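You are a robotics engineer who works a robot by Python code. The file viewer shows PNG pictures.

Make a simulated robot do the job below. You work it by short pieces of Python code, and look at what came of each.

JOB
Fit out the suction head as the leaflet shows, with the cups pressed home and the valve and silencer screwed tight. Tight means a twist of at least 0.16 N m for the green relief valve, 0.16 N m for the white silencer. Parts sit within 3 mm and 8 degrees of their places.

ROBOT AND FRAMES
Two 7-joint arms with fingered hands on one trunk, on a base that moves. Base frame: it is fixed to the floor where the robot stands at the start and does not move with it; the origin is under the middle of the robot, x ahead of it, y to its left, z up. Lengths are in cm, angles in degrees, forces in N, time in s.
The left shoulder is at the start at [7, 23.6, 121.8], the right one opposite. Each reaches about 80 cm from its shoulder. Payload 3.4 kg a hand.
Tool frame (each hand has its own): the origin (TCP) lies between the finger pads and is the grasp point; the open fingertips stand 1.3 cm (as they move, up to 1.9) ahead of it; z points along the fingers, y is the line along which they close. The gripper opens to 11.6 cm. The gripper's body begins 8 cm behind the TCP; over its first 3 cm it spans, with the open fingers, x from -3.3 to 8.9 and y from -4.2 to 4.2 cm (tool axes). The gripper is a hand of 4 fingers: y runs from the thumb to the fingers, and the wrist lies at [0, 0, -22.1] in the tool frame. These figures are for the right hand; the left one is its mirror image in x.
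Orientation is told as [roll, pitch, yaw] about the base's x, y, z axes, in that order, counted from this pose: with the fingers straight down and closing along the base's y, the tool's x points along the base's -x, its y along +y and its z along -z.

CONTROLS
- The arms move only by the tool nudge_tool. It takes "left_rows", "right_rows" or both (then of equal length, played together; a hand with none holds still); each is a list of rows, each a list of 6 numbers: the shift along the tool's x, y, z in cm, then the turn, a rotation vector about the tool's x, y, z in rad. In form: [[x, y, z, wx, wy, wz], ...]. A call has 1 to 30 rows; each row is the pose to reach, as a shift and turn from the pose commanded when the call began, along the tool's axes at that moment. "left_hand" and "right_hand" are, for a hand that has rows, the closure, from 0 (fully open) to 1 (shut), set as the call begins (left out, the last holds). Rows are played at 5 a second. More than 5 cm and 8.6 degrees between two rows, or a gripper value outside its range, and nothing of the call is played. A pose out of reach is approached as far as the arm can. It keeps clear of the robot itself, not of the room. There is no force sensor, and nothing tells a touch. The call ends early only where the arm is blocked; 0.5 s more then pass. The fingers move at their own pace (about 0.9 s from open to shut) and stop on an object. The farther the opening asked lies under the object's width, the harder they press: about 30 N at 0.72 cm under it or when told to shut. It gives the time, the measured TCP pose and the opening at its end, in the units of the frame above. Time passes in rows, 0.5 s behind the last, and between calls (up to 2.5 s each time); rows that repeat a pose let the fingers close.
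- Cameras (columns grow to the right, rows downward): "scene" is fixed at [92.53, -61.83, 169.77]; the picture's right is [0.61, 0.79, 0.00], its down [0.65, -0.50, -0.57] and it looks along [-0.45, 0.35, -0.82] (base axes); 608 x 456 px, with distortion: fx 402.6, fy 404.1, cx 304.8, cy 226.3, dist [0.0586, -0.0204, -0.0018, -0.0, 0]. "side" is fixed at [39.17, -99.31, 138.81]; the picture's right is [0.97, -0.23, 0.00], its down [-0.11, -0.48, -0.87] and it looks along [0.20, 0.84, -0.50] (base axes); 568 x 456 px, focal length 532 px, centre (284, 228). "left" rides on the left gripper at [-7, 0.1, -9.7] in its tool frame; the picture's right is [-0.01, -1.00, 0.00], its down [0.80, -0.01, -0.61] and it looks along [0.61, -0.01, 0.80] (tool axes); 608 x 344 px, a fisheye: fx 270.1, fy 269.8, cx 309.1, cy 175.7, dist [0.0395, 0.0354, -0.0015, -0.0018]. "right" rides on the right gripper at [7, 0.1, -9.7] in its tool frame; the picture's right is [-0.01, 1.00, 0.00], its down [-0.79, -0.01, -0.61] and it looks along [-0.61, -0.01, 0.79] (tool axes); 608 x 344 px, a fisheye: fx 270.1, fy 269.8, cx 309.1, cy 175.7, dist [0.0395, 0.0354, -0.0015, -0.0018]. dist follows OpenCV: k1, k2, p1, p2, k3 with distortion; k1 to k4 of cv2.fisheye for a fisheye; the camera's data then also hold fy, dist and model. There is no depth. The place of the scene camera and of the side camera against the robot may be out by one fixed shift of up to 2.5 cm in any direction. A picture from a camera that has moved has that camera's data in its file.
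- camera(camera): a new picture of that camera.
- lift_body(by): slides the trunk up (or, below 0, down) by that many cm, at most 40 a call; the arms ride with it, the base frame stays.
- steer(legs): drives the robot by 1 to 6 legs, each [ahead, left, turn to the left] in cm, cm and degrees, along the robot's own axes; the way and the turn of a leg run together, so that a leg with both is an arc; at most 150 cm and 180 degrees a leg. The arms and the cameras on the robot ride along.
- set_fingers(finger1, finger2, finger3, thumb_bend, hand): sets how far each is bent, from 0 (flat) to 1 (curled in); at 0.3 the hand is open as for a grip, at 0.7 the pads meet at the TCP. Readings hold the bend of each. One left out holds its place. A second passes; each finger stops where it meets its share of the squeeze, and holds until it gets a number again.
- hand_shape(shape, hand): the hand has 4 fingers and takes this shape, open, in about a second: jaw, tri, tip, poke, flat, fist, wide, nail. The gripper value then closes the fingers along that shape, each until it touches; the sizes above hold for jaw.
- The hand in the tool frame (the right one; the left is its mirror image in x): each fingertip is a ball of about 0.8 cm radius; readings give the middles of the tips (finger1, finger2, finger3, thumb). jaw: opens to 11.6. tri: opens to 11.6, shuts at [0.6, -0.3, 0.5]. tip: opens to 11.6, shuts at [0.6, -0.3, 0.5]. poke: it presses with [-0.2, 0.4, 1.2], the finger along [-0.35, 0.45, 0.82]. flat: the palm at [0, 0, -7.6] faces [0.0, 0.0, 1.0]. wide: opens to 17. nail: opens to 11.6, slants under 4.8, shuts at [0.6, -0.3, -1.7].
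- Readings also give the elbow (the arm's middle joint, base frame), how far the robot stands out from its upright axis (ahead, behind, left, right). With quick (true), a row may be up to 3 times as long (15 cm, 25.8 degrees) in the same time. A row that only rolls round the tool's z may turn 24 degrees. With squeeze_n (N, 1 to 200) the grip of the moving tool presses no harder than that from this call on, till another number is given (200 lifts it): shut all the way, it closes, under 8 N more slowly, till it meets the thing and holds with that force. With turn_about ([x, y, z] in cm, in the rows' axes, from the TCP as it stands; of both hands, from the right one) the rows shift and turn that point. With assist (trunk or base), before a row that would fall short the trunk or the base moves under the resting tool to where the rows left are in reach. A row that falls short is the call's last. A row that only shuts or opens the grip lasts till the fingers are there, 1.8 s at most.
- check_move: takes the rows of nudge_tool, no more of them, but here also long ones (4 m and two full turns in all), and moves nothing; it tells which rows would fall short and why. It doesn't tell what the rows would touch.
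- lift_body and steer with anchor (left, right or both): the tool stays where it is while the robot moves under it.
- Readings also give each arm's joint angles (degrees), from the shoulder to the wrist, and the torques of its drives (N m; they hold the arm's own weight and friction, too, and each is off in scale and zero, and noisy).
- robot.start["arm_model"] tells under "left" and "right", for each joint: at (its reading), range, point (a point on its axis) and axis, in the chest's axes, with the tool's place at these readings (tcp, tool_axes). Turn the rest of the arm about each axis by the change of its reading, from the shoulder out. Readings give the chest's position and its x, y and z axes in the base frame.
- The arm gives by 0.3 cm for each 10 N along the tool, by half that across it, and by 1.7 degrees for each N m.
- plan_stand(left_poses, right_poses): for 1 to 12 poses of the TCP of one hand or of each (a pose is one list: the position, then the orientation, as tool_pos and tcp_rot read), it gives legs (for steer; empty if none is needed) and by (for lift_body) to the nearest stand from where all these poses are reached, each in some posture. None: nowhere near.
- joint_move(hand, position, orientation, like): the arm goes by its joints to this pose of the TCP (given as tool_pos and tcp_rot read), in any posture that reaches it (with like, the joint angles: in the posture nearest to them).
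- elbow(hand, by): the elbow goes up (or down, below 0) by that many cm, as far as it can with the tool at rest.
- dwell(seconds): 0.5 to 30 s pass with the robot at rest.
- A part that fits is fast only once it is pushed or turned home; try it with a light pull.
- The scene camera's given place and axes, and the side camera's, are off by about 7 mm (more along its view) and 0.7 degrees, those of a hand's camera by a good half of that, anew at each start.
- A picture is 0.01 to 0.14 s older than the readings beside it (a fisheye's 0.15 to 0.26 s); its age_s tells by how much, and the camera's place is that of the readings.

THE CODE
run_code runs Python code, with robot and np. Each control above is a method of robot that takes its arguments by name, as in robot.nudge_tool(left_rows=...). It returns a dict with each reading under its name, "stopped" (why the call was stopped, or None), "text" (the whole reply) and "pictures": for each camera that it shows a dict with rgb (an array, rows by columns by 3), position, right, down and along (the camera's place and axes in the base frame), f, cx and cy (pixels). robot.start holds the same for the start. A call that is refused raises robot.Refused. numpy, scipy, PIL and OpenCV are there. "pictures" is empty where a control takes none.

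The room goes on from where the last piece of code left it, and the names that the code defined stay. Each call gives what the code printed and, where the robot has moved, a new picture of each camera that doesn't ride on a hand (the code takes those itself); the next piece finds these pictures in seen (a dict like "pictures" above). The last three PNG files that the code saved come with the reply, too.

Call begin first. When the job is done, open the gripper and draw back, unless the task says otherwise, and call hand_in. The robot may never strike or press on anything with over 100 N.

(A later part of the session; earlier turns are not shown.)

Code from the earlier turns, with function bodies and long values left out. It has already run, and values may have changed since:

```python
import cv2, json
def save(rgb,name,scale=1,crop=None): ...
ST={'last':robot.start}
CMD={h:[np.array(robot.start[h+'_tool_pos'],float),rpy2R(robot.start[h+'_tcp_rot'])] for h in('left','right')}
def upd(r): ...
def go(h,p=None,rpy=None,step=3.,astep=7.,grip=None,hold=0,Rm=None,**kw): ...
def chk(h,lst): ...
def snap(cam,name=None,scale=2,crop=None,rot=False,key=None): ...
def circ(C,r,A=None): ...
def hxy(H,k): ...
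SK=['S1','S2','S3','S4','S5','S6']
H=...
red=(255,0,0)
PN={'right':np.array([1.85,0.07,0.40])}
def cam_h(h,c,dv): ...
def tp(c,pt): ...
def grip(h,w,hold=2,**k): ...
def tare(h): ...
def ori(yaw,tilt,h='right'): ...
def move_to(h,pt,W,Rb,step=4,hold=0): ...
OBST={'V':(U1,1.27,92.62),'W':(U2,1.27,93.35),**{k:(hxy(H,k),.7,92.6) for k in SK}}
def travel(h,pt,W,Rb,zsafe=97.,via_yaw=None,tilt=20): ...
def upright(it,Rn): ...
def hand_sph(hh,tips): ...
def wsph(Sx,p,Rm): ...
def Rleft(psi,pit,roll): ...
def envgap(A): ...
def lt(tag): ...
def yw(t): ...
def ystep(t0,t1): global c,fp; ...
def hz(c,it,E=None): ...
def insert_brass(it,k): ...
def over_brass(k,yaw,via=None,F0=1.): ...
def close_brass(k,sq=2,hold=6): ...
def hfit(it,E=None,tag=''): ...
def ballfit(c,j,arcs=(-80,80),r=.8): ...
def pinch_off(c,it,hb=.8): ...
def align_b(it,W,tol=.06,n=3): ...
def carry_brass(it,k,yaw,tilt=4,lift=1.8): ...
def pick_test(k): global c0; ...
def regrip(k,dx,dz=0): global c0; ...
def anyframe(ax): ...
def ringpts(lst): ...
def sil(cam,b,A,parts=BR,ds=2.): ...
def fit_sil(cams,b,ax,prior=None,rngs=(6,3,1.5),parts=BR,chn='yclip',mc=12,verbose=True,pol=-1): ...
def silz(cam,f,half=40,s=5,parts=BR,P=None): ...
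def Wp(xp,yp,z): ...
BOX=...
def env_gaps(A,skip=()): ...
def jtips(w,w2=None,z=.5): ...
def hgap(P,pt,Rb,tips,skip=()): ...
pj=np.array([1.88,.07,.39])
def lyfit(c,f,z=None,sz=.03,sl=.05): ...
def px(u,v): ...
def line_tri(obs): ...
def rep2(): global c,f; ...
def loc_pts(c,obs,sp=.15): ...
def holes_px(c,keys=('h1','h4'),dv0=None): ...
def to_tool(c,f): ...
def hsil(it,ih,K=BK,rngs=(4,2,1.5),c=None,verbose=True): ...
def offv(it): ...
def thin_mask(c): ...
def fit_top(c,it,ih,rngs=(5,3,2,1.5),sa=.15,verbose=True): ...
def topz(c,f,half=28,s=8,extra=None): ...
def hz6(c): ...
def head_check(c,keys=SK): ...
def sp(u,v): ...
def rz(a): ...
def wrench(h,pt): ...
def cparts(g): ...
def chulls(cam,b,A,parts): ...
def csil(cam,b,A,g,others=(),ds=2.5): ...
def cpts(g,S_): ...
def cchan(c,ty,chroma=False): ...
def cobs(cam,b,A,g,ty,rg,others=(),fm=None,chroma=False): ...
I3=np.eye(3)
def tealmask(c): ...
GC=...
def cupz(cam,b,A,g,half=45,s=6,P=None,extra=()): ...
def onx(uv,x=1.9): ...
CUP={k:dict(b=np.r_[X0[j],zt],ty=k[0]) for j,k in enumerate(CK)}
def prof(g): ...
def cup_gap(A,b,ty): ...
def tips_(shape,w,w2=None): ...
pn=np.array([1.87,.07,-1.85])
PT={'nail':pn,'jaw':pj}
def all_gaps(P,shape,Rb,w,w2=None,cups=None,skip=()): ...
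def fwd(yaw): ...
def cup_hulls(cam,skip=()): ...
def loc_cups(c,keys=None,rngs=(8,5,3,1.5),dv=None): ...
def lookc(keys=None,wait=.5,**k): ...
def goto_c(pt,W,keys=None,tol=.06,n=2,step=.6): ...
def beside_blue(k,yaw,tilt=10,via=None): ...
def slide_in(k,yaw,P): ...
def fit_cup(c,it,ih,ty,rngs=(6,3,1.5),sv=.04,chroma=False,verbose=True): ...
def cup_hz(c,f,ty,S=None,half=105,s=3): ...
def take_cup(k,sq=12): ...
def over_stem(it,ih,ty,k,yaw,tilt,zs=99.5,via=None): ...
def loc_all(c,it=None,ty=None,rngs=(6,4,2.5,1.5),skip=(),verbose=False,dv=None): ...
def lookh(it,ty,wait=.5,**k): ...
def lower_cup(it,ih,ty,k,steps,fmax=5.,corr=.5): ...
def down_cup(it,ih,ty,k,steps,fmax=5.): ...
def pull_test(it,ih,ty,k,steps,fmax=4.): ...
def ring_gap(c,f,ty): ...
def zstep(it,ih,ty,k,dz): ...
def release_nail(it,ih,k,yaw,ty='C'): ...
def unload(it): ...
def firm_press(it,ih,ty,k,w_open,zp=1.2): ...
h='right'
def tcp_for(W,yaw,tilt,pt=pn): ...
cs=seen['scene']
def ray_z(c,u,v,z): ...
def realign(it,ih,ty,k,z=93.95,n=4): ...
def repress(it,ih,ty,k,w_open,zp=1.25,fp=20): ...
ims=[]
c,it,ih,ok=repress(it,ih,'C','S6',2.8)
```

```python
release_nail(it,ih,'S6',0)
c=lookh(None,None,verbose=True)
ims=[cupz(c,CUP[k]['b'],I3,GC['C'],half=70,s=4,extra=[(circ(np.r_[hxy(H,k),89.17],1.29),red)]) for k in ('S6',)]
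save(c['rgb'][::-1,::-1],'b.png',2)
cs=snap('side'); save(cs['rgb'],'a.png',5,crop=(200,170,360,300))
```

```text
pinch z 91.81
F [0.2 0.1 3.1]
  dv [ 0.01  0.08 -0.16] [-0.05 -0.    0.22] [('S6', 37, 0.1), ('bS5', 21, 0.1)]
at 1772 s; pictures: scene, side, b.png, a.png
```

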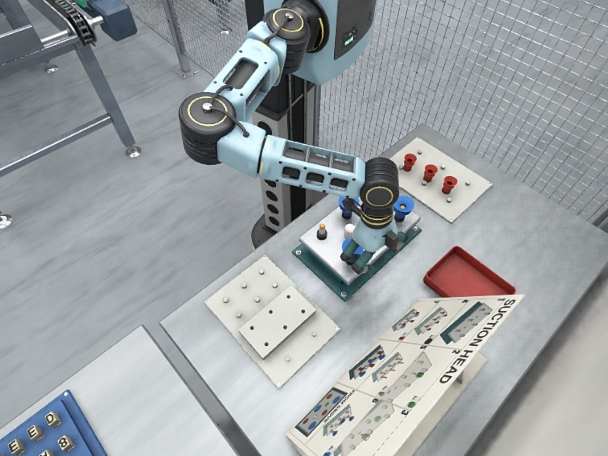

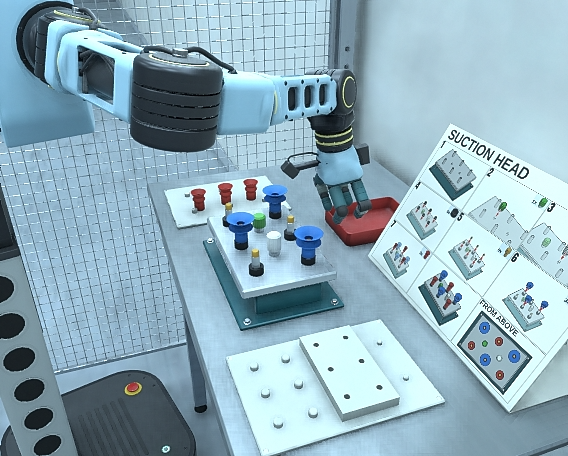

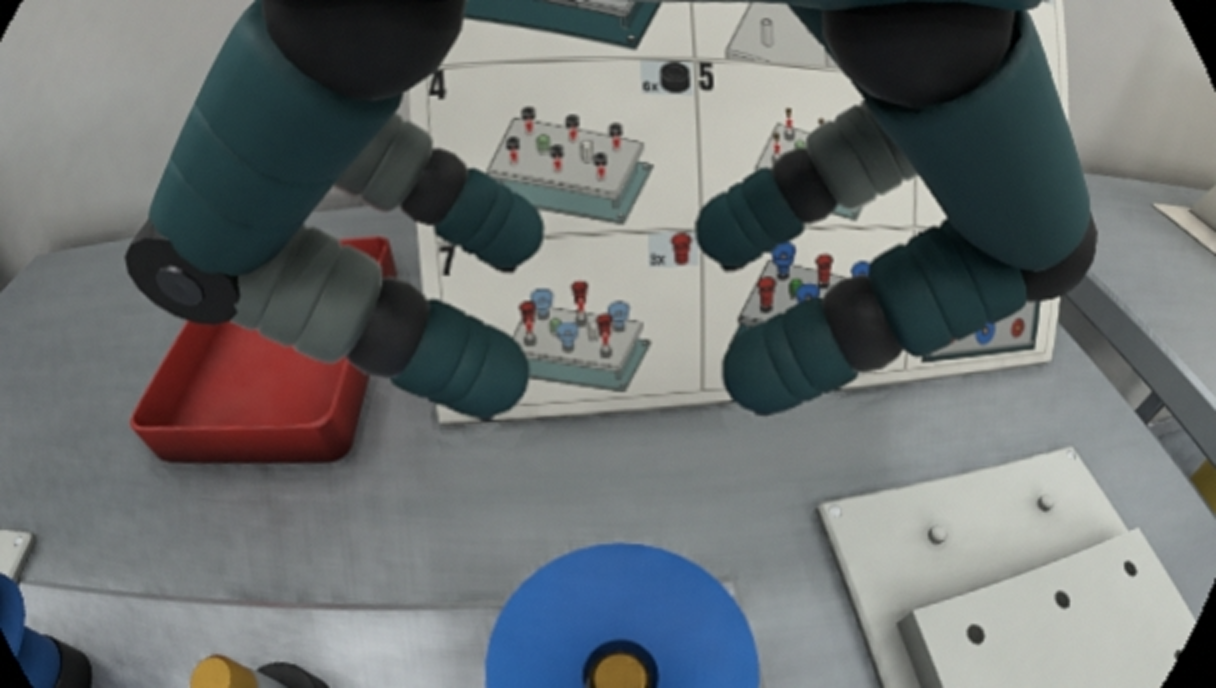

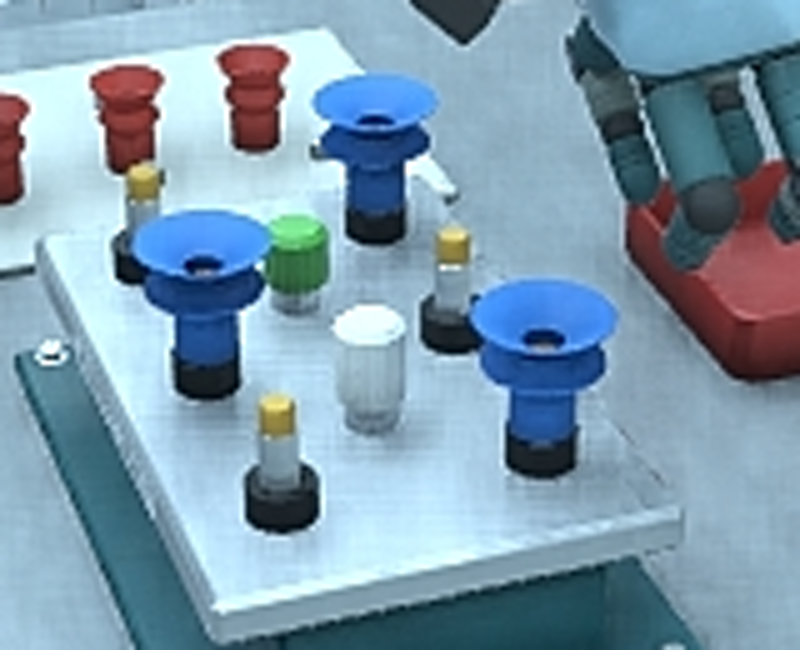

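```python
def gq(P,shape,Rb,w,w2=None,skip=(),cups=None,ign=()):
    g=[x for x in all_gaps(P,shape,Rb,w,w2,cups=cups,skip=skip) if x[1] not in ign]; return g[:2]
for k in ('S5','S1','S3'):
    for shape,wo in (('jaw',4.4),('nail',3.3)):
        out=[]
        for tilt in (10,20,30):
            for yaw in range(-24,217,15):
                Rb=ori(yaw,tilt); Pp=np.r_[hxy(H,k),91.65]
                gs=[]
                for dz in (0,1.5,3,4.5):
                    gs+=gq(Pp+[0,0,dz],shape,Rb,2.,0.,skip=(k,),ign=('r'+k,))+gq(Pp+[0,0,dz],shape,Rb,wo,skip=(k,),ign=('r'+k,))
                out.append((min(gs),yaw,tilt))
        out.sort(reverse=True); print(k,shape,out[:9])
```

```text
S5 jaw [((1.0, 'S2'), 66, 20), ((0.9, 'S4'), 66, 10), ((0.67, 'V'), 81, 20), ((0.65, 'S6'), 6, 30), ((0.62, 'V'), 51, 20), ((0.57, 'S6'), 51, 30), ((0.5, 'S2'), 81, 30), ((0.49, 'W'), 141, 30), ((0.49, 'S2'), 66, 30)]
S5 nail [((0.38, 'V'), 66, 20), ((0.23, 'V'), 66, 10), ((-0.0, 'V'), 81, 10), ((-0.03, 'S2'), 96, 20), ((-0.04, 'S6'), 66, 30), ((-0.13, 'S2'), 81, 20), ((-0.22, 'V'), 51, 20), ((-0.28, 'S4'), 216, 30), ((-0.31, 'S4'), 156, 30)]
S1 jaw [((1.57, 'plate'), 141, 10), ((1.44, 'S4'), 126, 10), ((1.39, 'S2'), 141, 20), ((1.03, 'S2'), 156, 10), ((0.98, 'S4'), 96, 20), ((0.91, 'S2'), 36, 10), ((0.87, 'S4'), 126, 20), ((0.87, 'S4'), 96, 10), ((0.87, 'S4'), 81, 10)]
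S1 nail [((1.56, 'plate'), 141, 10), ((1.4, 'S2'), 141, 20), ((0.97, 'S4'), 126, 10), ((0.75, 'S2'), 141, 30), ((0.62, 'S2'), 156, 10), ((0.6, 'S4'), 126, 20), ((0.42, 'V'), 36, 10), ((0.2, 'S2'), 156, 20), ((0.08, 'S2'), 36, 20)]
S3 jaw [((1.18, 'S2'), 51, 30), ((1.06, 'W'), 66, 30), ((0.91, 'S2'), 216, 10), ((0.88, 'S2'), 36, 30), ((0.87, 'S6'), 126, 20), ((0.8, 'W'), 66, 20), ((0.76, 'W'), -24, 10), ((0.66, 'W'), 126, 10), ((0.66, 'S2'), 51, 20)]
S3 nail [((0.5, 'S2'), 216, 10), ((0.5, 'S2'), 51, 30), ((0.21, 'S6'), 126, 30), ((0.19, 'W'), -24, 20), ((0.17, 'S6'), 66, 30), ((0.08, 'S2'), 216, 20), ((0.04, 'W'), 126, 20), ((-0.02, 'S6'), 96, 30), ((-0.06, 'S2'), 51, 20)]
at 1772 s; pictures: none, as the robot has not moved
```

```python
b0=np.array([0,0,200.])
for tilt in (0,10,20,30):
    Rb=ori(0,tilt)
    for shape in ('jaw','nail'):
        A=wsph(hand_sph('right',tips_(shape,2.36,0.)),b0+[0,0,1.15]-Rb@PT[shape],Rb)
        Q=np.stack([np.linalg.norm(A[:,:2],axis=1),A[:,2]-200],1); d=np.linalg.norm(Q[:,None]-prof(GC['D'])[None],axis=2).min(1)-A[:,3]
        o=np.argsort(d)[:10]; print(tilt,shape,[(round(Q[i,1],1),round(d[i],2)) for i in o])
for k,yaws in (('S5',range(56,82,5)),('S1',range(121,162,5)),('S3',list(range(36,77,5))+list(range(116,137,5))+list(range(206,232,5)))):
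    out=[]
    for tilt in (10,15,20,25,30):
        for yaw in yaws:
            Rb=ori(yaw,tilt); Pp=np.r_[hxy(H,k),91.65]; gs=[]
            for dz in (0,1.5,3,4.5):
                gs+=gq(Pp+[0,0,dz],'jaw',Rb,2.,0.,skip=(k,),ign=('r'+k,))+gq(Pp+[0,0,dz],'jaw',Rb,4.4,skip=(k,),ign=('r'+k,))
            out.append((min(gs),yaw,tilt))
    out.sort(reverse=True); print(k,out[:12])
for k in ('D1','D2','D3'):
    out=[]
    for tilt in (10,20,30):
        for yaw in range(51,142,15):
            Rb=ori(yaw,tilt); Pp=CUP[k]['b']+[0,0,1.15]; gs=[]
            for dz in (0,1.5,3,4.5):
                gs+=gq(Pp+[0,0,dz],'jaw',Rb,2.,0.,skip=(k,))+gq(Pp+[0,0,dz],'jaw',Rb,4.4,skip=(k,))
            out.append((min(gs),yaw,tilt))
    out.sort(reverse=True); print(k,out[:12])
```

```text
0 jaw [(np.float64(1.1), np.float64(-0.12)), (np.float64(1.1), np.float64(0.02)), (np.float64(1.7), np.float64(0.18)), (np.float64(2.2), np.float64(0.23)), (np.float64(1.7), np.float64(0.32)), (np.float64(2.2), np.float64(0.36)), (np.float64(2.8), np.float64(0.48)), (np.float64(2.8), np.float64(0.62)), (np.float64(3.4), np.float64(0.75)), (np.float64(4.0), np.float64(0.82))]
0 nail [(np.float64(1.1), np.float64(-0.12)), (np.float64(1.1), np.float64(0.02)), (np.float64(1.5), np.float64(0.38)), (np.float64(1.5), np.float64(0.52)), (np.float64(1.8), np.float64(0.75)), (np.float64(1.8), np.float64(0.88)), (np.float64(2.2), np.float64(1.11)), (np.float64(6.3), np.float64(1.19)), (np.float64(5.8), np.float64(1.24)), (np.float64(2.2), np.float64(1.25))]
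10 jaw [(np.float64(1.1), np.float64(-0.12)), (np.float64(1.1), np.float64(0.02)), (np.float64(1.7), np.float64(0.18)), (np.float64(2.2), np.float64(0.24)), (np.float64(1.7), np.float64(0.32)), (np.float64(2.2), np.float64(0.38)), (np.float64(2.8), np.float64(0.49)), (np.float64(2.8), np.float64(0.63)), (np.float64(3.3), np.float64(0.8)), (np.float64(3.9), np.float64(0.86))]
10 nail [(np.float64(1.1), np.float64(-0.12)), (np.float64(1.1), np.float64(0.02)), (np.float64(1.4), np.float64(0.38)), (np.float64(1.4), np.float64(0.52)), (np.float64(1.8), np.float64(0.76)), (np.float64(1.8), np.float64(0.89)), (np.float64(2.2), np.float64(1.12)), (np.float64(6.3), np.float64(1.22)), (np.float64(2.2), np.float64(1.26)), (np.float64(5.7), np.float64(1.28))]
20 jaw [(np.float64(1.1), np.float64(-0.12)), (np.float64(1.1), np.float64(0.02)), (np.float64(1.6), np.float64(0.19)), (np.float64(2.2), np.float64(0.28)), (np.float64(1.6), np.float64(0.33)), (np.float64(2.2), np.float64(0.41)), (np.float64(2.7), np.float64(0.53)), (np.float64(2.7), np.float64(0.67)), (np.float64(4.4), np.float64(0.82)), (np.float64(3.9), np.float64(0.84))]
20 nail [(np.float64(1.1), np.float64(-0.12)), (np.float64(1.1), np.float64(0.02)), (np.float64(1.4), np.float64(0.38)), (np.float64(1.4), np.float64(0.52)), (np.float64(1.8), np.float64(0.78)), (np.float64(1.8), np.float64(0.91)), (np.float64(2.1), np.float64(1.14)), (np.float64(2.1), np.float64(1.28)), (np.float64(6.0), np.float64(1.31)), (np.float64(2.4), np.float64(1.32))]
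30 jaw [(np.float64(1.1), np.float64(-0.12)), (np.float64(1.1), np.float64(0.02)), (np.float64(1.6), np.float64(0.2)), (np.float64(1.6), np.float64(0.33)), (np.float64(2.1), np.float64(0.34)), (np.float64(4.4), np.float64(0.35)), (np.float64(4.8), np.float64(0.42)), (np.float64(4.4), np.float64(0.44)), (np.float64(2.1), np.float64(0.46)), (np.float64(3.9), np.float64(0.48))]
30 nail [(np.float64(1.1), np.float64(-0.12)), (np.float64(1.1), np.float64(0.02)), (np.float64(1.4), np.float64(0.38)), (np.float64(1.4), np.float64(0.52)), (np.float64(1.7), np.float64(0.82)), (np.float64(1.7), np.float64(0.94)), (np.float64(3.5), np.float64(1.03)), (np.float64(3.0), np.float64(1.06)), (np.float64(3.2), np.float64(1.08)), (np.float64(3.0), np.float64(1.1))]
S5 [((1.06, 'V'), 71, 10), ((1.06, 'V'), 66, 15), ((1.05, 'S2'), 71, 15), ((1.0, 'S2'), 66, 20), ((0.95, 'S2'), 61, 25), ((0.91, 'V'), 61, 20), ((0.9, 'S4'), 66, 10), ((0.85, 'S4'), 61, 15), ((0.82, 'V'), 76, 15), ((0.81, 'S2'), 71, 20), ((0.79, 'V'), 56, 30), ((0.76, 'V'), 56, 25)]
S1 [((1.57, 'plate'), 146, 10), ((1.57, 'plate'), 141, 15), ((1.57, 'plate'), 141, 10), ((1.57, 'plate'), 136, 15), ((1.57, 'plate'), 136, 10), ((1.57, 'plate'), 131, 10), ((1.45, 'S4'), 136, 20), ((1.44, 'S4'), 131, 15), ((1.44, 'S4'), 126, 10), ((1.39, 'S2'), 141, 20), ((1.36, 'S2'), 146, 15), ((1.35, 'S2'), 151, 10)]
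S3 [((1.57, 'plate'), 231, 15), ((1.57, 'plate'), 231, 10), ((1.57, 'plate'), 226, 10), ((1.3, 'S2'), 231, 20), ((1.26, 'S2'), 226, 15), ((1.24, 'S2'), 221, 10), ((1.18, 'S2'), 51, 30), ((1.13, 'W'), 56, 30), ((1.07, 'W'), 61, 30), ((1.06, 'W'), 66, 30), ((1.04, 'S2'), 46, 30), ((0.98, 'W'), 56, 25)]
D1 [((0.37, 'D2'), 141, 10), ((-0.08, 'D2'), 96, 30), ((-0.19, 'D2'), 96, 20), ((-0.32, 'D2'), 141, 20), ((-0.38, 'D2'), 51, 30), ((-0.6, 'D2'), 96, 10), ((-0.61, 'D2'), 51, 20), ((-0.62, 'D2'), 81, 30), ((-0.64, 'D2'), 66, 30), ((-0.7, 'D2'), 126, 10), ((-0.89, 'D2'), 81, 20), ((-0.9, 'D2'), 81, 10)]
D2 [((-0.84, 'D3'), 51, 30), ((-0.85, 'D3'), 141, 30), ((-0.87, 'D1'), 126, 10), ((-0.89, 'D3'), 81, 10), ((-0.9, 'D3'), 66, 20), ((-0.9, 'D3'), 51, 20), ((-0.91, 'D1'), 141, 20), ((-0.93, 'D3'), 66, 30), ((-0.93, 'D1'), 141, 10), ((-0.94, 'D1'), 96, 30), ((-0.97, 'D3'), 66, 10), ((-1.02, 'D1'), 81, 20)]
D3 [((0.98, 'D2'), 51, 10), ((0.3, 'D2'), 51, 20), ((-0.13, 'D2'), 66, 10), ((-0.35, 'D2'), 111, 20), ((-0.36, 'D2'), 111, 30), ((-0.45, 'D2'), 51, 30), ((-0.57, 'D2'), 111, 10), ((-0.74, 'D2'), 66, 20), ((-0.8, 'D2'), 141, 30), ((-0.86, 'D2'), 96, 30), ((-0.91, 'D2'), 126, 20), ((-0.93, 'D2'), 126, 30)]
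at 1772 s; pictures: none, as the robot has not moved
```

```python
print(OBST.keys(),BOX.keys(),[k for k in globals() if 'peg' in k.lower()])
for k in ('D1','D3'):
    out=[]
    for tilt in (15,):
        for yaw in range(6,232,10):
            Rb=ori(yaw,tilt); Pp=CUP[k]['b']+[0,0,1.15]; gs=[]
            for dz in (0,1.5,3,4.5):
                gs+=gq(Pp+[0,0,dz],'jaw',Rb,2.,0.,skip=(k,))+gq(Pp+[0,0,dz],'jaw',Rb,4.4,skip=(k,))
            out.append((yaw,min(gs)))
    print(k,out)
cs=snap('scene'); save(cs['rgb'],'a.png',8,crop=(370,125,500,230))
```

```text
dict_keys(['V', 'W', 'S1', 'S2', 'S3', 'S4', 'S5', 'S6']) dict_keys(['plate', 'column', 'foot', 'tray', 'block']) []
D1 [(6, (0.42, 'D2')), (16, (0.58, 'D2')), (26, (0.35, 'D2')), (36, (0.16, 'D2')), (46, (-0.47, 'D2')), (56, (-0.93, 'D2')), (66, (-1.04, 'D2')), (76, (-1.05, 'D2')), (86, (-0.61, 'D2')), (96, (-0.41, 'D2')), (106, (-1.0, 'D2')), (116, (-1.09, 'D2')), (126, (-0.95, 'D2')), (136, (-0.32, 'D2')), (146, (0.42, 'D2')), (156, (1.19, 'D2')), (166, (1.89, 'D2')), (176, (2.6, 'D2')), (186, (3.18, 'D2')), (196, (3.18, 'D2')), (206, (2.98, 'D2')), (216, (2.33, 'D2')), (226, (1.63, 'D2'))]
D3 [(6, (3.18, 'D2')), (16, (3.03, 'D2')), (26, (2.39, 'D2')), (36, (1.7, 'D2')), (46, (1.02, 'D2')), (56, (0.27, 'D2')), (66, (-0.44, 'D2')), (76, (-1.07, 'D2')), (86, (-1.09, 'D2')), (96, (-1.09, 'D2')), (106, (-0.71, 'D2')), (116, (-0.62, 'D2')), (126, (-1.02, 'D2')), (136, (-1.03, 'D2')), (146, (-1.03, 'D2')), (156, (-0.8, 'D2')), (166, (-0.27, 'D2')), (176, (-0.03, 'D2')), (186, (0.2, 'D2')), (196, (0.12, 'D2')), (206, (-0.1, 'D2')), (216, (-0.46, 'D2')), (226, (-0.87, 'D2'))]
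at 1772 s; pictures: a.png
```

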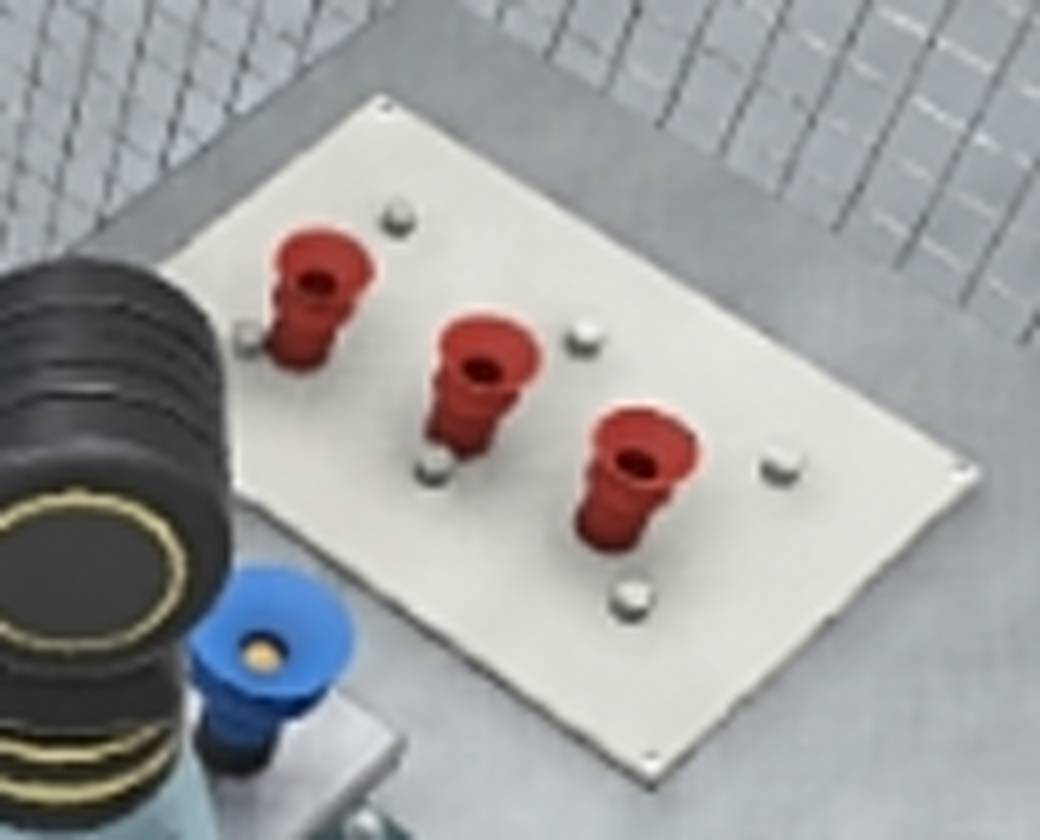

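```python
def bp(c,u,v,z):
    K=np.array([[c['f'],0,c['cx']],[0,c.get('fy',c['f']),c['cy']],[0,0,1.]]); q=cv2.undistortPoints(np.array([[[u,v]]],float),K,np.array(c['dist'],float))[0,0]
    d=np.array(c['along'])+np.array(c['right'])*q[0]+np.array(c['down'])*q[1]; p=np.array(c['position']); return p+d*(z-p[2])/d[2]
px=[(247,335),(435,460),(632,593),(398,212),(584,333),(780,460)]
PG=np.array([bp(cs,370+x/8-.5,125+y/8-.5,83.68) for x,y in px])[:,:2]; PG+=np.array([52.91,21.37])-PG[4]; print(PG.round(2))
def peg_gap(P,Rb,w,w2=None,shape='jaw'):
    A=wsph(hand_sph('right',tips_(shape,w,w2)),np.array(P)-Rb@PT[shape],Rb)
    return round(float(min((np.hypot(np.maximum(np.linalg.norm(A[:,:2]-g,axis=1)-.63,0),np.maximum(A[:,2]-83.68,0))-A[:,3]).min() for g in PG)),2), round(float((A[:,2]-A[:,3]).min()-82.93),2)
for k,ys in(('D1',range(146,227,10)),('D3',range(6,60,10)),('D2',range(36,200,15))):
    print(k,[(y,min(peg_gap(CUP[k]['b']+[0,0,1.15],ori(y,15),w,w2) for w,w2 in((2.2,0),(3.2,3.2),(4.4,4.4)))) for y in ys])
for k,y in(('D3',36),('D1',166)):
    chk(h,[tcp_for([60,-5,101],60,15,pj),tcp_for(CUP[k]['b']+[0,0,10],y,15,pj),tcp_for(CUP[k]['b']+[0,0,1.15],y,15,pj)])
```

```text
[[45.53 11.81]
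 [53.78 12.72]
 [61.97 13.51]
 [44.58 20.63]
 [52.91 21.37]
 [61.14 22.1 ]]
D1 [(146, (-0.51, 0.24)), (156, (-0.45, 0.24)), (166, (-0.26, 0.24)), (176, (-0.02, 0.24)), (186, (0.23, 0.24)), (196, (0.47, 0.24)), (206, (0.71, 0.24)), (216, (0.93, 0.24)), (226, (0.94, 0.24))]
D3 [(6, (0.7, 0.24)), (16, (0.41, 0.24)), (26, (-0.02, 0.24)), (36, (-0.45, 0.24)), (46, (-0.51, 0.24)), (56, (-0.51, 0.24))]
D2 [(36, (-0.51, 0.24)), (51, (-0.24, 0.24)), (66, (0.17, 0.24)), (81, (0.59, 0.24)), (96, (0.98, 0.24)), (111, (1.04, 0.24)), (126, (0.67, 0.24)), (141, (0.28, 0.24)), (156, (-0.13, 0.24)), (171, (-0.47, 0.24)), (186, (-0.51, 0.24))]
every row is in reach
right fingertips at the last pose, as now bent (base frame): [[57.6, 17.1, 86.0], [60.6, 19.2, 87.0], [63.4, 15.3, 87.0], [60.5, 13.1, 86.0]]
every row is in reach
right fingertips at the last pose, as now bent (base frame): [[46.7, 10.3, 86.0], [43.2, 11.2, 87.0], [44.3, 15.9, 87.0], [47.9, 15.1, 86.0]]
at 1772 s; pictures: scene, side
```

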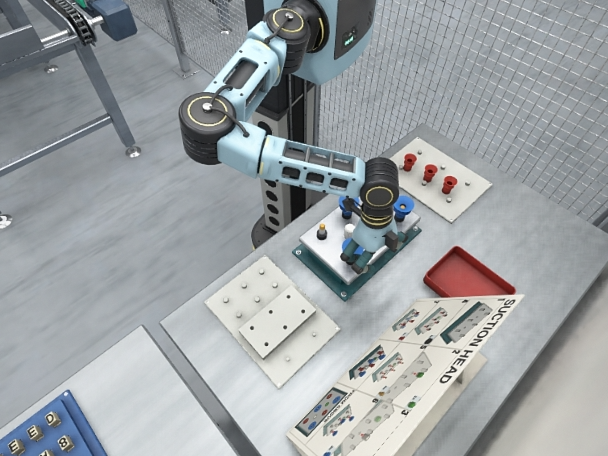

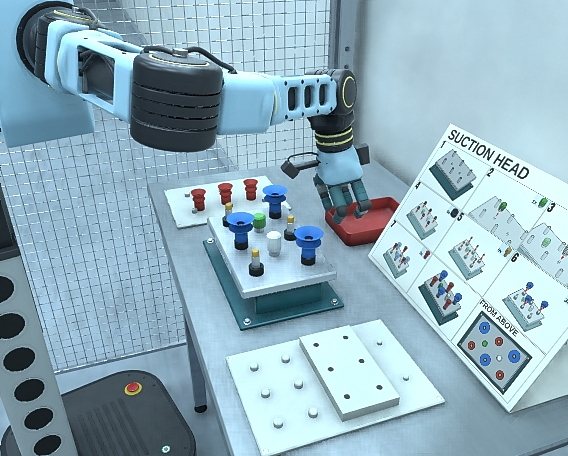

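```python
full={k:dict(b=np.r_[hxy(H,k),90.53],ty='C' if k in('S2','S4','S6') else 'D') for k in SK}
for k,yaw,tilt in(('S5',68,15),('S1',139,15),('S3',230,15),('S3',54,30),('S3',126,20)):
    Rb=ori(yaw,tilt); Pp=np.r_[hxy(H,k),91.65]; gs=[]
    for dz in (0,1.5,3,4.5):
        gs+=gq(Pp+[0,0,dz],'jaw',Rb,2.,0.,skip=(k,),ign=('r'+k,),cups=full)+gq(Pp+[0,0,dz],'jaw',Rb,4.4,skip=(k,),ign=('r'+k,),cups=full)
    print(k,yaw,sorted(gs)[:3])
    chk(h,[tcp_for([60,-12,102],yaw/2,tilt,pj),tcp_for([58,-12,102],yaw,tilt,pj),tcp_for(Pp+[0,0,8],yaw,tilt,pj),tcp_for(Pp,yaw,tilt,pj)])
for k,y in(('D3',18),('D1',200)):
    chk(h,[tcp_for([60,-5,101],y/2,15,pj),tcp_for(CUP[k]['b']+[0,0,14],y,15,pj),tcp_for(CUP[k]['b']+[0,0,1.15],y,15,pj)])
```

```text
S5 68 [(1.15, 'S4'), (1.15, 'V'), (1.18, 'S2')]
every row is in reach
right fingertips at the last pose, as now bent (base frame): [[59.6, -14.3, 93.6], [61.0, -11.0, 94.5], [65.5, -12.8, 94.5], [64.2, -16.2, 93.5]]
S1 139 [(1.57, 'plate'), (1.57, 'plate'), (1.9, 'S2')]
every row is in reach
right fingertips at the last pose, as now bent (base frame): [[50.3, -9.1, 93.6], [47.6, -6.6, 94.6], [50.7, -3.0, 94.6], [53.6, -5.3, 93.6]]
S3 230 [(1.57, 'S2'), (1.57, 'plate'), (1.57, 'plate')]
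right hand would fall short: row 2, 3, 4 (row 2: joint 6, 7 at its end (1 is at the shoulder); short by 1.8 cm and 118.0 degrees; another posture of the arm reaches the last pose; with assist the robot looks for a place from which the rows are in reach)
right fingertips at the last pose, as now bent (base frame): [[55.7, -25.9, 93.6], [53.3, -28.7, 94.6], [49.6, -25.6, 94.6], [51.9, -22.7, 93.6]]
S3 54 [(1.17, 'W'), (1.25, 'S2'), (1.27, 'S2')]
right hand would fall short: row 1, 2, 3 (row 1: joint 4 at its end (1 is at the shoulder); short by 1.7 cm and 4.0 degrees; another posture of the arm reaches the last pose; with assist the robot looks for a place from which the rows are in reach)
right fingertips at the last pose, as now bent (base frame): [[50.9, -24.2, 93.4], [52.9, -21.6, 95.3], [56.8, -24.4, 95.2], [55.0, -27.1, 93.4]]
S3 126 [(0.87, 'S6'), (0.89, 'W'), (1.19, 'S2')]
every row is in reach
right fingertips at the last pose, as now bent (base frame): [[52.0, -26.8, 93.5], [50.0, -23.9, 94.8], [53.8, -21.0, 94.8], [56.0, -23.9, 93.5]]
every row is in reach
right fingertips at the last pose, as now bent (base frame): [[58.1, 17.6, 86.0], [61.7, 18.7, 87.0], [63.2, 14.1, 87.0], [59.7, 12.9, 86.0]]
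right hand would fall short: row 2, 3 (row 2: joint 6, 7 at its end (1 is at the shoulder); short by 14.2 cm and 168.0 degrees; another posture of the arm reaches the last pose; with assist the robot looks for a place from which the rows are in reach)
right fingertips at the last pose, as now bent (base frame): [[48.1, 10.7, 86.0], [44.6, 9.5, 87.0], [43.0, 14.0, 87.0], [46.4, 15.4, 86.0]]
at 1772 s; pictures: scene, side
```

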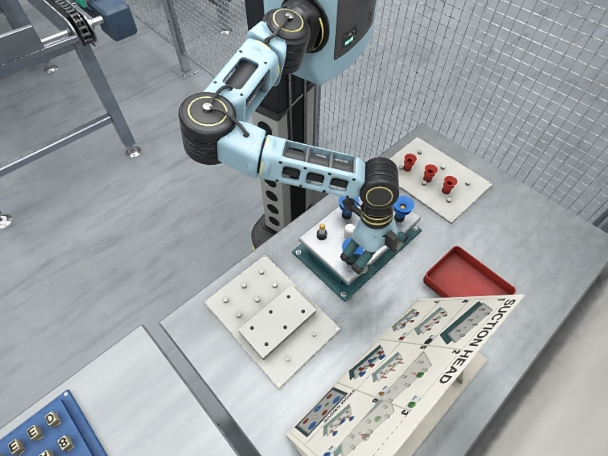

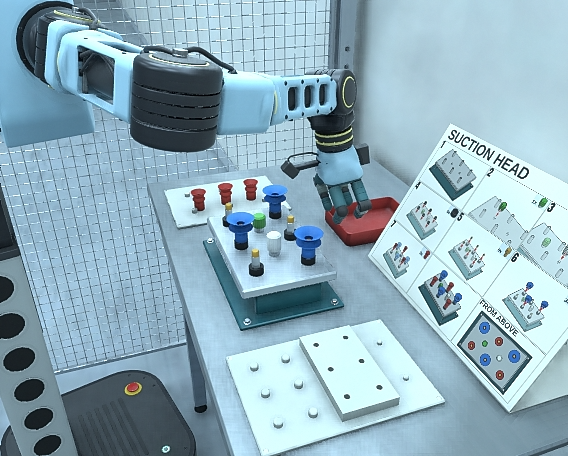

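```python
go(h,CMD[h][0]+[-2,0,5],step=2.5)
move_to(h,pn,[60,0,104],ori(20,15),step=3)
upd(robot.hand_shape(shape='jaw',hand='right')); PN['right']=pj
grip(h,4.5,hold=4,squeeze_n=20)
print(ST['last']['right_fingertips'],ST['last']['right_width'])
def above_red(k,yaw,tilt=15,via=None):
    Rb=ori(yaw,tilt); P=CUP[k]['b']+[0,0,1.2]
    travel(h,pj,P+[0,0,5],Rb,zsafe=100 if CMD[h][0][1]<8 else 93,via_yaw=via,tilt=tilt); c=goto_c(pj,P+[0,0,5],n=2,tol=.08); return c,P
c,P=above_red('D3',20)
print(ST['last']['right_joint angles'])
save(c['rgb'][::-1,::-1],'b.png',2); save(cupz(c,CUP['D3']['b'],I3,GC['D'],half=70,s=4),'a.png',1)
```

```text
[[1.85, 3.04, 0.48], [-1.96, 3.07, 0.46], [-1.94, -3.03, 0.48], [1.91, -2.98, 0.46]] 4.42
  err [0.23, 0.11, 0.16] med 0.12 [('D2', 27), ('D3', 128)]
  err [0.06, -0.07, -0.04] med 0.12 [('D2', 12), ('D3', 127)]
  err [-0.04, 0.07, 0.08] med 0.12 [('D2', 12), ('D3', 130)]
[72.2, 21.3, -93.7, 94.7, -122.2, 77.7, 167.7]
at 1785 s; pictures: scene, side, b.png, a.png
```

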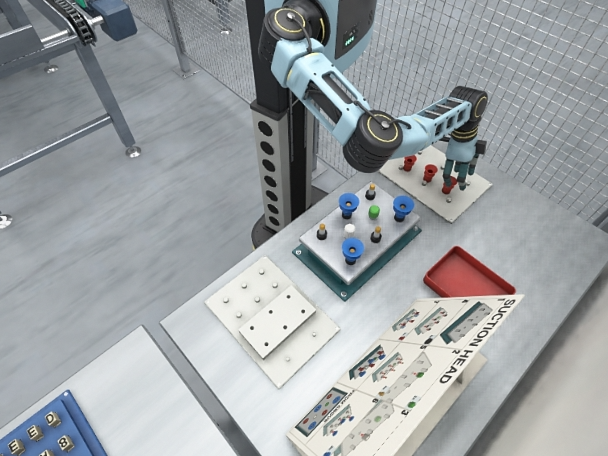

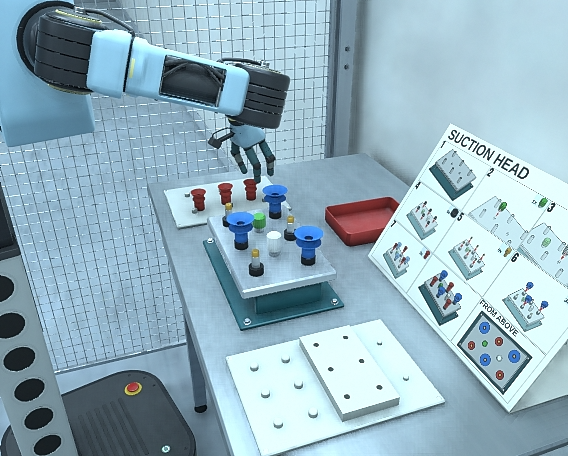

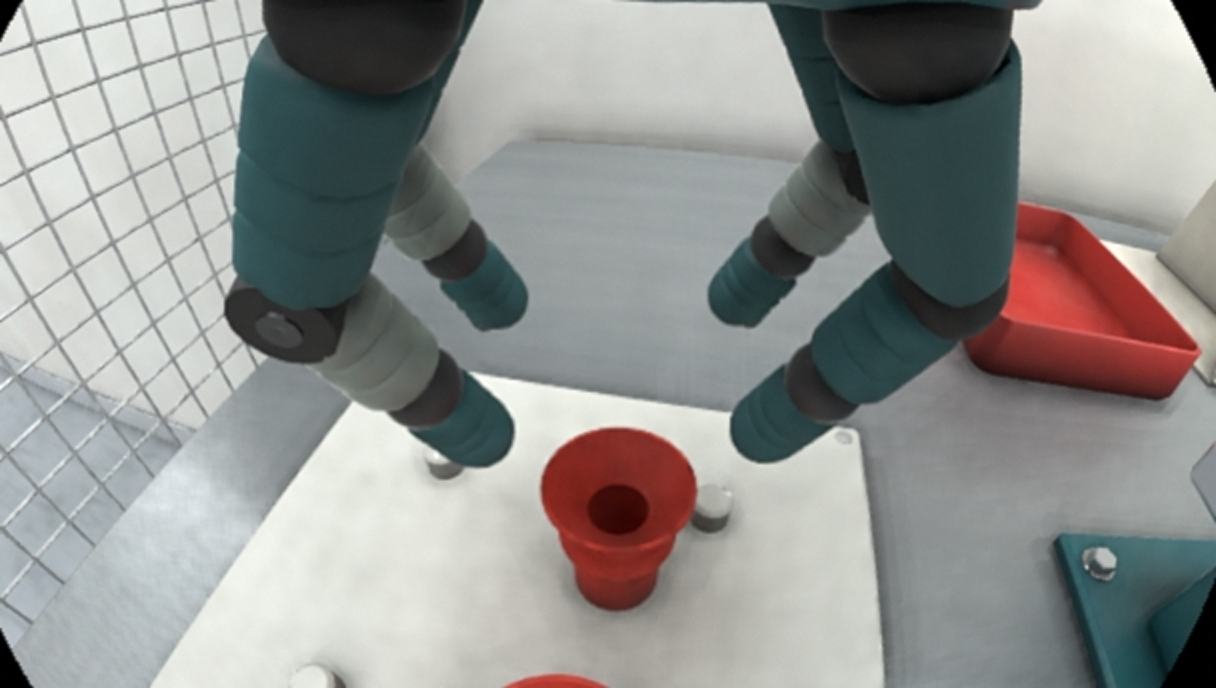

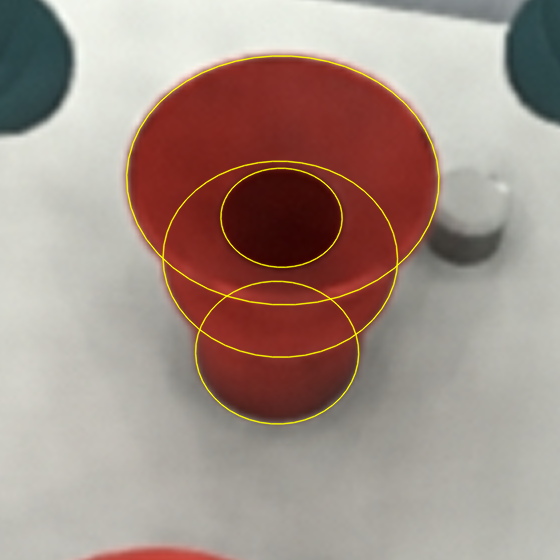

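```python
def down_red(k,P):
    tare(h)
    for dz in(2.2,0.1):
        c=ST['cam']; go(h,CMD[h][0]+P+[0,0,dz]-tp(c,pj),step=.7,hold=0); c=lookc(dv=c['dv']); F=wrench(h,pj)[0]; print('  at',(tp(c,pj)-P).round(2),'F',F.round(1),'med %.2f'%c['med'])
        assert np.linalg.norm(F)<7
    grip(h,3.4,hold=2)
    return goto_c(pj,P,tol=.05,n=3)
c=down_red('D3',P)
print(ST['last']['right_joint angles'],ST['last']['right_fingertips'])
save(c['rgb'][::-1,::-1],'b.png',2); save(cupz(c,CUP['D3']['b'],I3,GC['D'],half=90,s=3,extra=[(circ(np.r_[g,83.68],.63),red) for g in PG]),'a.png',1)
```

```text
at [-0.  -0.   2.2] F [ 0.   0.  -0.4] med 0.13
  at [0.03 0.05 0.09] F [ 0.   0.  -0.5] med 0.13
  err [-0.03, -0.04, -0.1] med 0.13 [('D2', 120), ('D3', 111)]
  err [0.0, -0.04, -0.04] med 0.13 [('D2', 126), ('D3', 109)]
[68.7, 19.1, -97.5, 89.2, -125.5, 72.0, 167.9] [[1.92, 2.5, 0.46], [-1.89, 2.52, 0.45], [-1.9, -2.49, 0.36], [1.9, -2.47, 0.49]]
at 1791 s; pictures: scene, side, b.png, a.png
```

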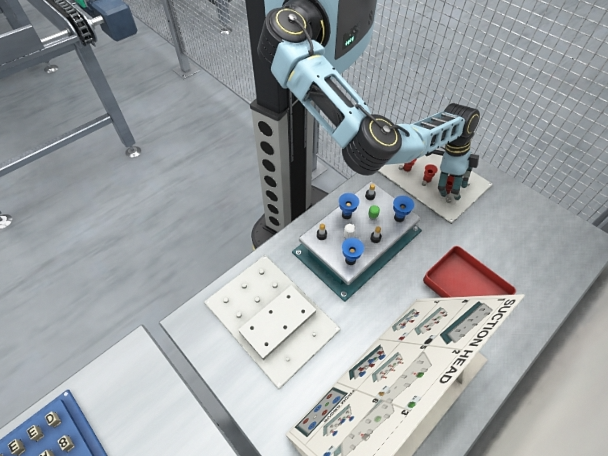

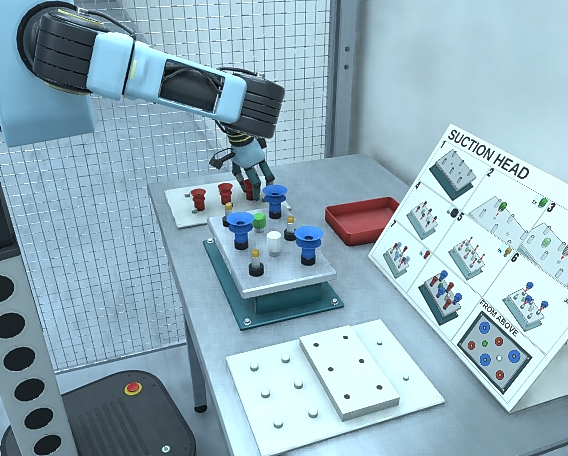

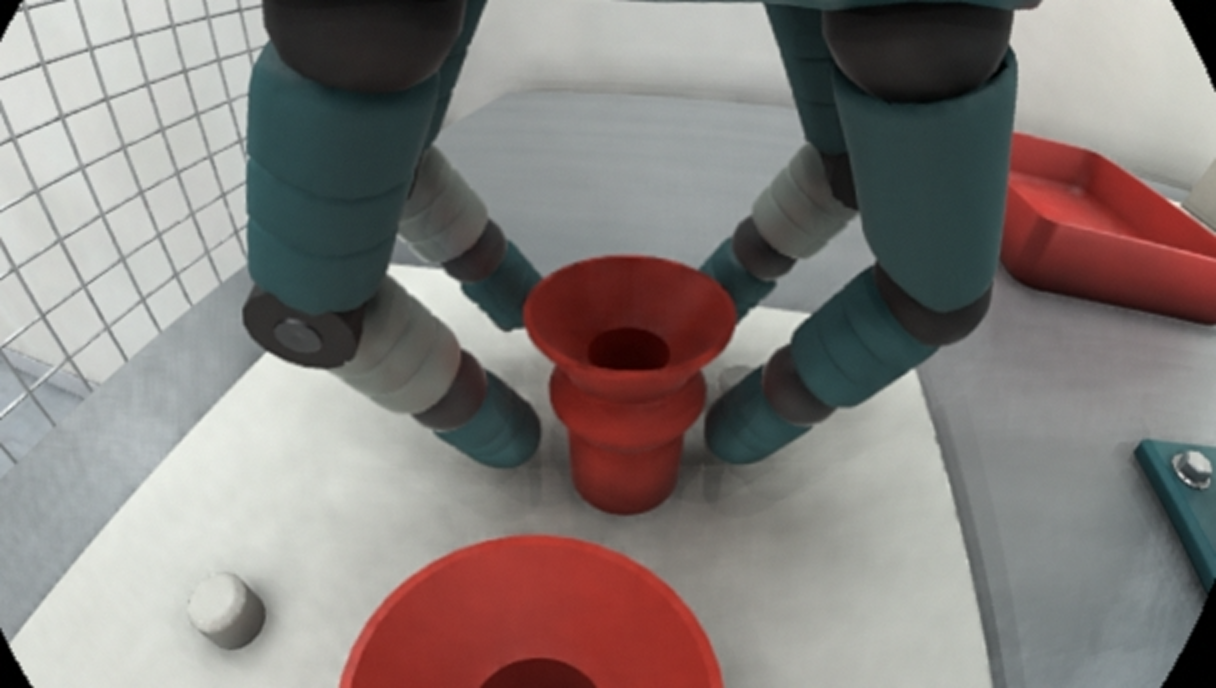

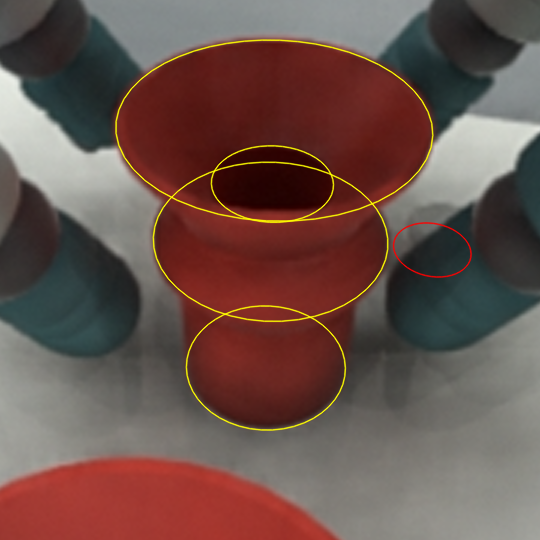

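```python
ims=[]
it,ih=take_cup('D3')
upd(robot.dwell(seconds=1.)); c=snap(h); it=fit_cup(c,it,ih,'D'); print(it,ih)
ims.append(cup_hz(c,it,'D'))
save(np.hstack(ims),'a.png',1)
```

```text
cup base moved in hand [ 0.01  0.14 -0.12] tilt 0.7 n [18, 8, 50, 3] med 0.11 w 1.2
[[1.87, 1.76, 0.46], [-1.86, 0.29, 0.33], [-1.92, -0.68, 0.43], [1.96, -1.65, 0.44]]
   cup base moved in hand [ 0.    0.17 -0.13] tilt 0.4 n [35, 8, 52, 4] med 0.12 w 1.2
   cup base moved in hand [ 0.    0.17 -0.13] tilt 0.5 n [36, 8, 52, 2] med 0.10 w 1.2
{'b': array([2.22, 0.2 , 1.45]), 'ax': array([-0.25,  0.01, -0.97]), 'n': [36, 8, 52, 2], 'med': np.float64(0.10329395550734961)} {'b': array([2.21, 0.03, 1.58]), 'ax': array([-0.26,  0.  , -0.97])}
at 1796 s; pictures: scene, side, a.png
```

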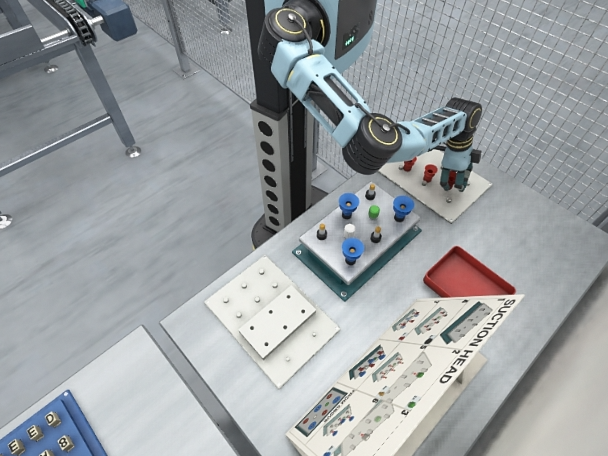

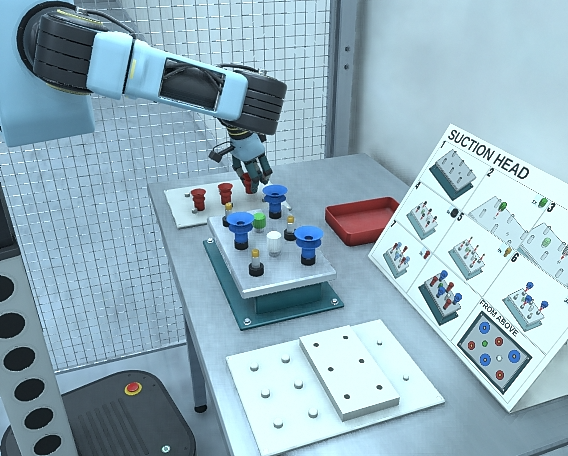

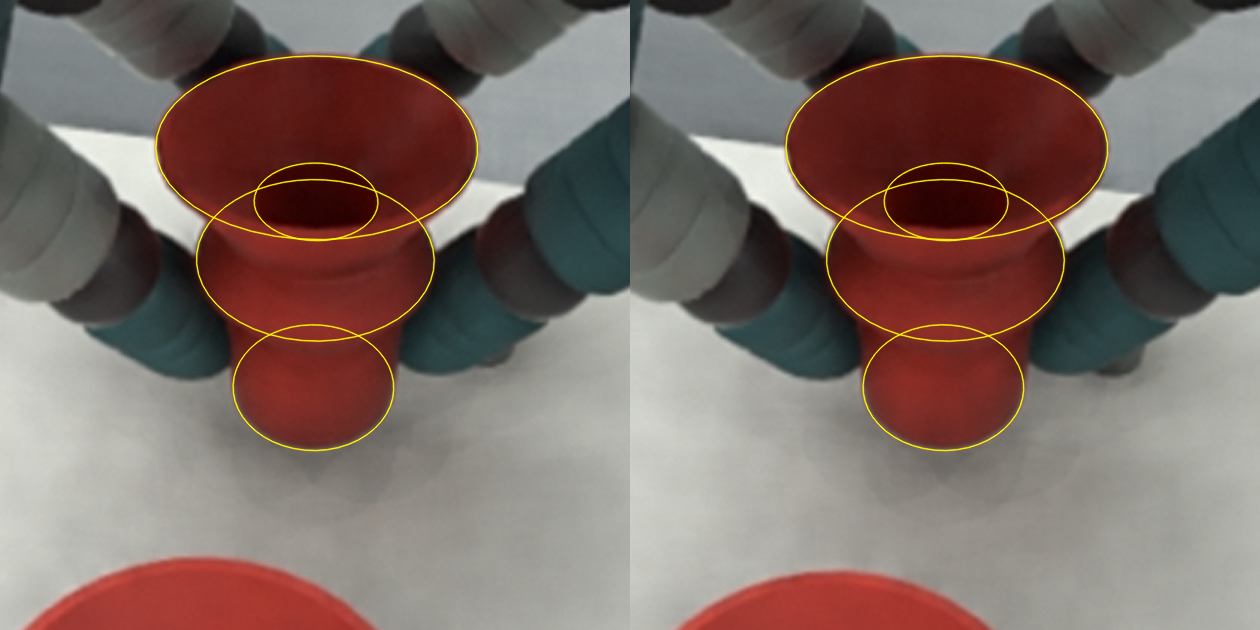

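```python
ims=[]
go(h,CMD[h][0]+[0,0,6],step=2.5)
move_to(h,it['b'],CMD[h][0]+CMD[h][1]@it['b']+[0,0,8],ori(45,15),step=2.5)
c,it=over_stem(it,ih,'D','S5',68,15)
print(ST['last']['right_joint angles'])
save(np.hstack(ims),'a.png',1); save(c['rgb'][::-1,::-1],'b.png',2)
```

```text
gaps [(0.19, 'rS5'), (1.48, 'S4'), (1.51, 'plate')] open [(0.91, 'rS5'), (1.22, 'V'), (1.23, 'S4')]
  dv [-0.04  0.19 -0.03] [ 0.19 -0.22  0.04] [('S2', 34, 0.2), ('bS1', 27, 0.5), ('sS1', 6, 0.1), ('bS5', 23, 0.1), ('sS5', 14, 0.2), ('V', 15, 0.2), ('rS1', 17, 0.4), ('rS5', 17, 0.4)]
   cup base moved in hand [-0.    0.17 -0.13] tilt 0.5 n [31, 7, 25, 11] med 0.13 w 1.2
  err [-0.12, -0.12, -0.57] axis [0.001, -0.006] med 0.13 ['S2', 'bS1', 'sS1', 'bS5', 'sS5', 'V', 'rS1', 'rS5']
   cup base moved in hand [-0.    0.17 -0.13] tilt 0.6 n [35, 8, 18, 15] med 0.13 w 1.2
  err [0.03, -0.01, 0.04] axis [-0.001, -0.007] med 0.13 ['S2', 'bS1', 'bS5', 'sS5', 'V', 'rS1', 'rS5']
[70.7, 87.6, -85.4, 124.7, -95.5, 64.2, 78.5]
at 1805 s; pictures: scene, side, a.png, b.png
```

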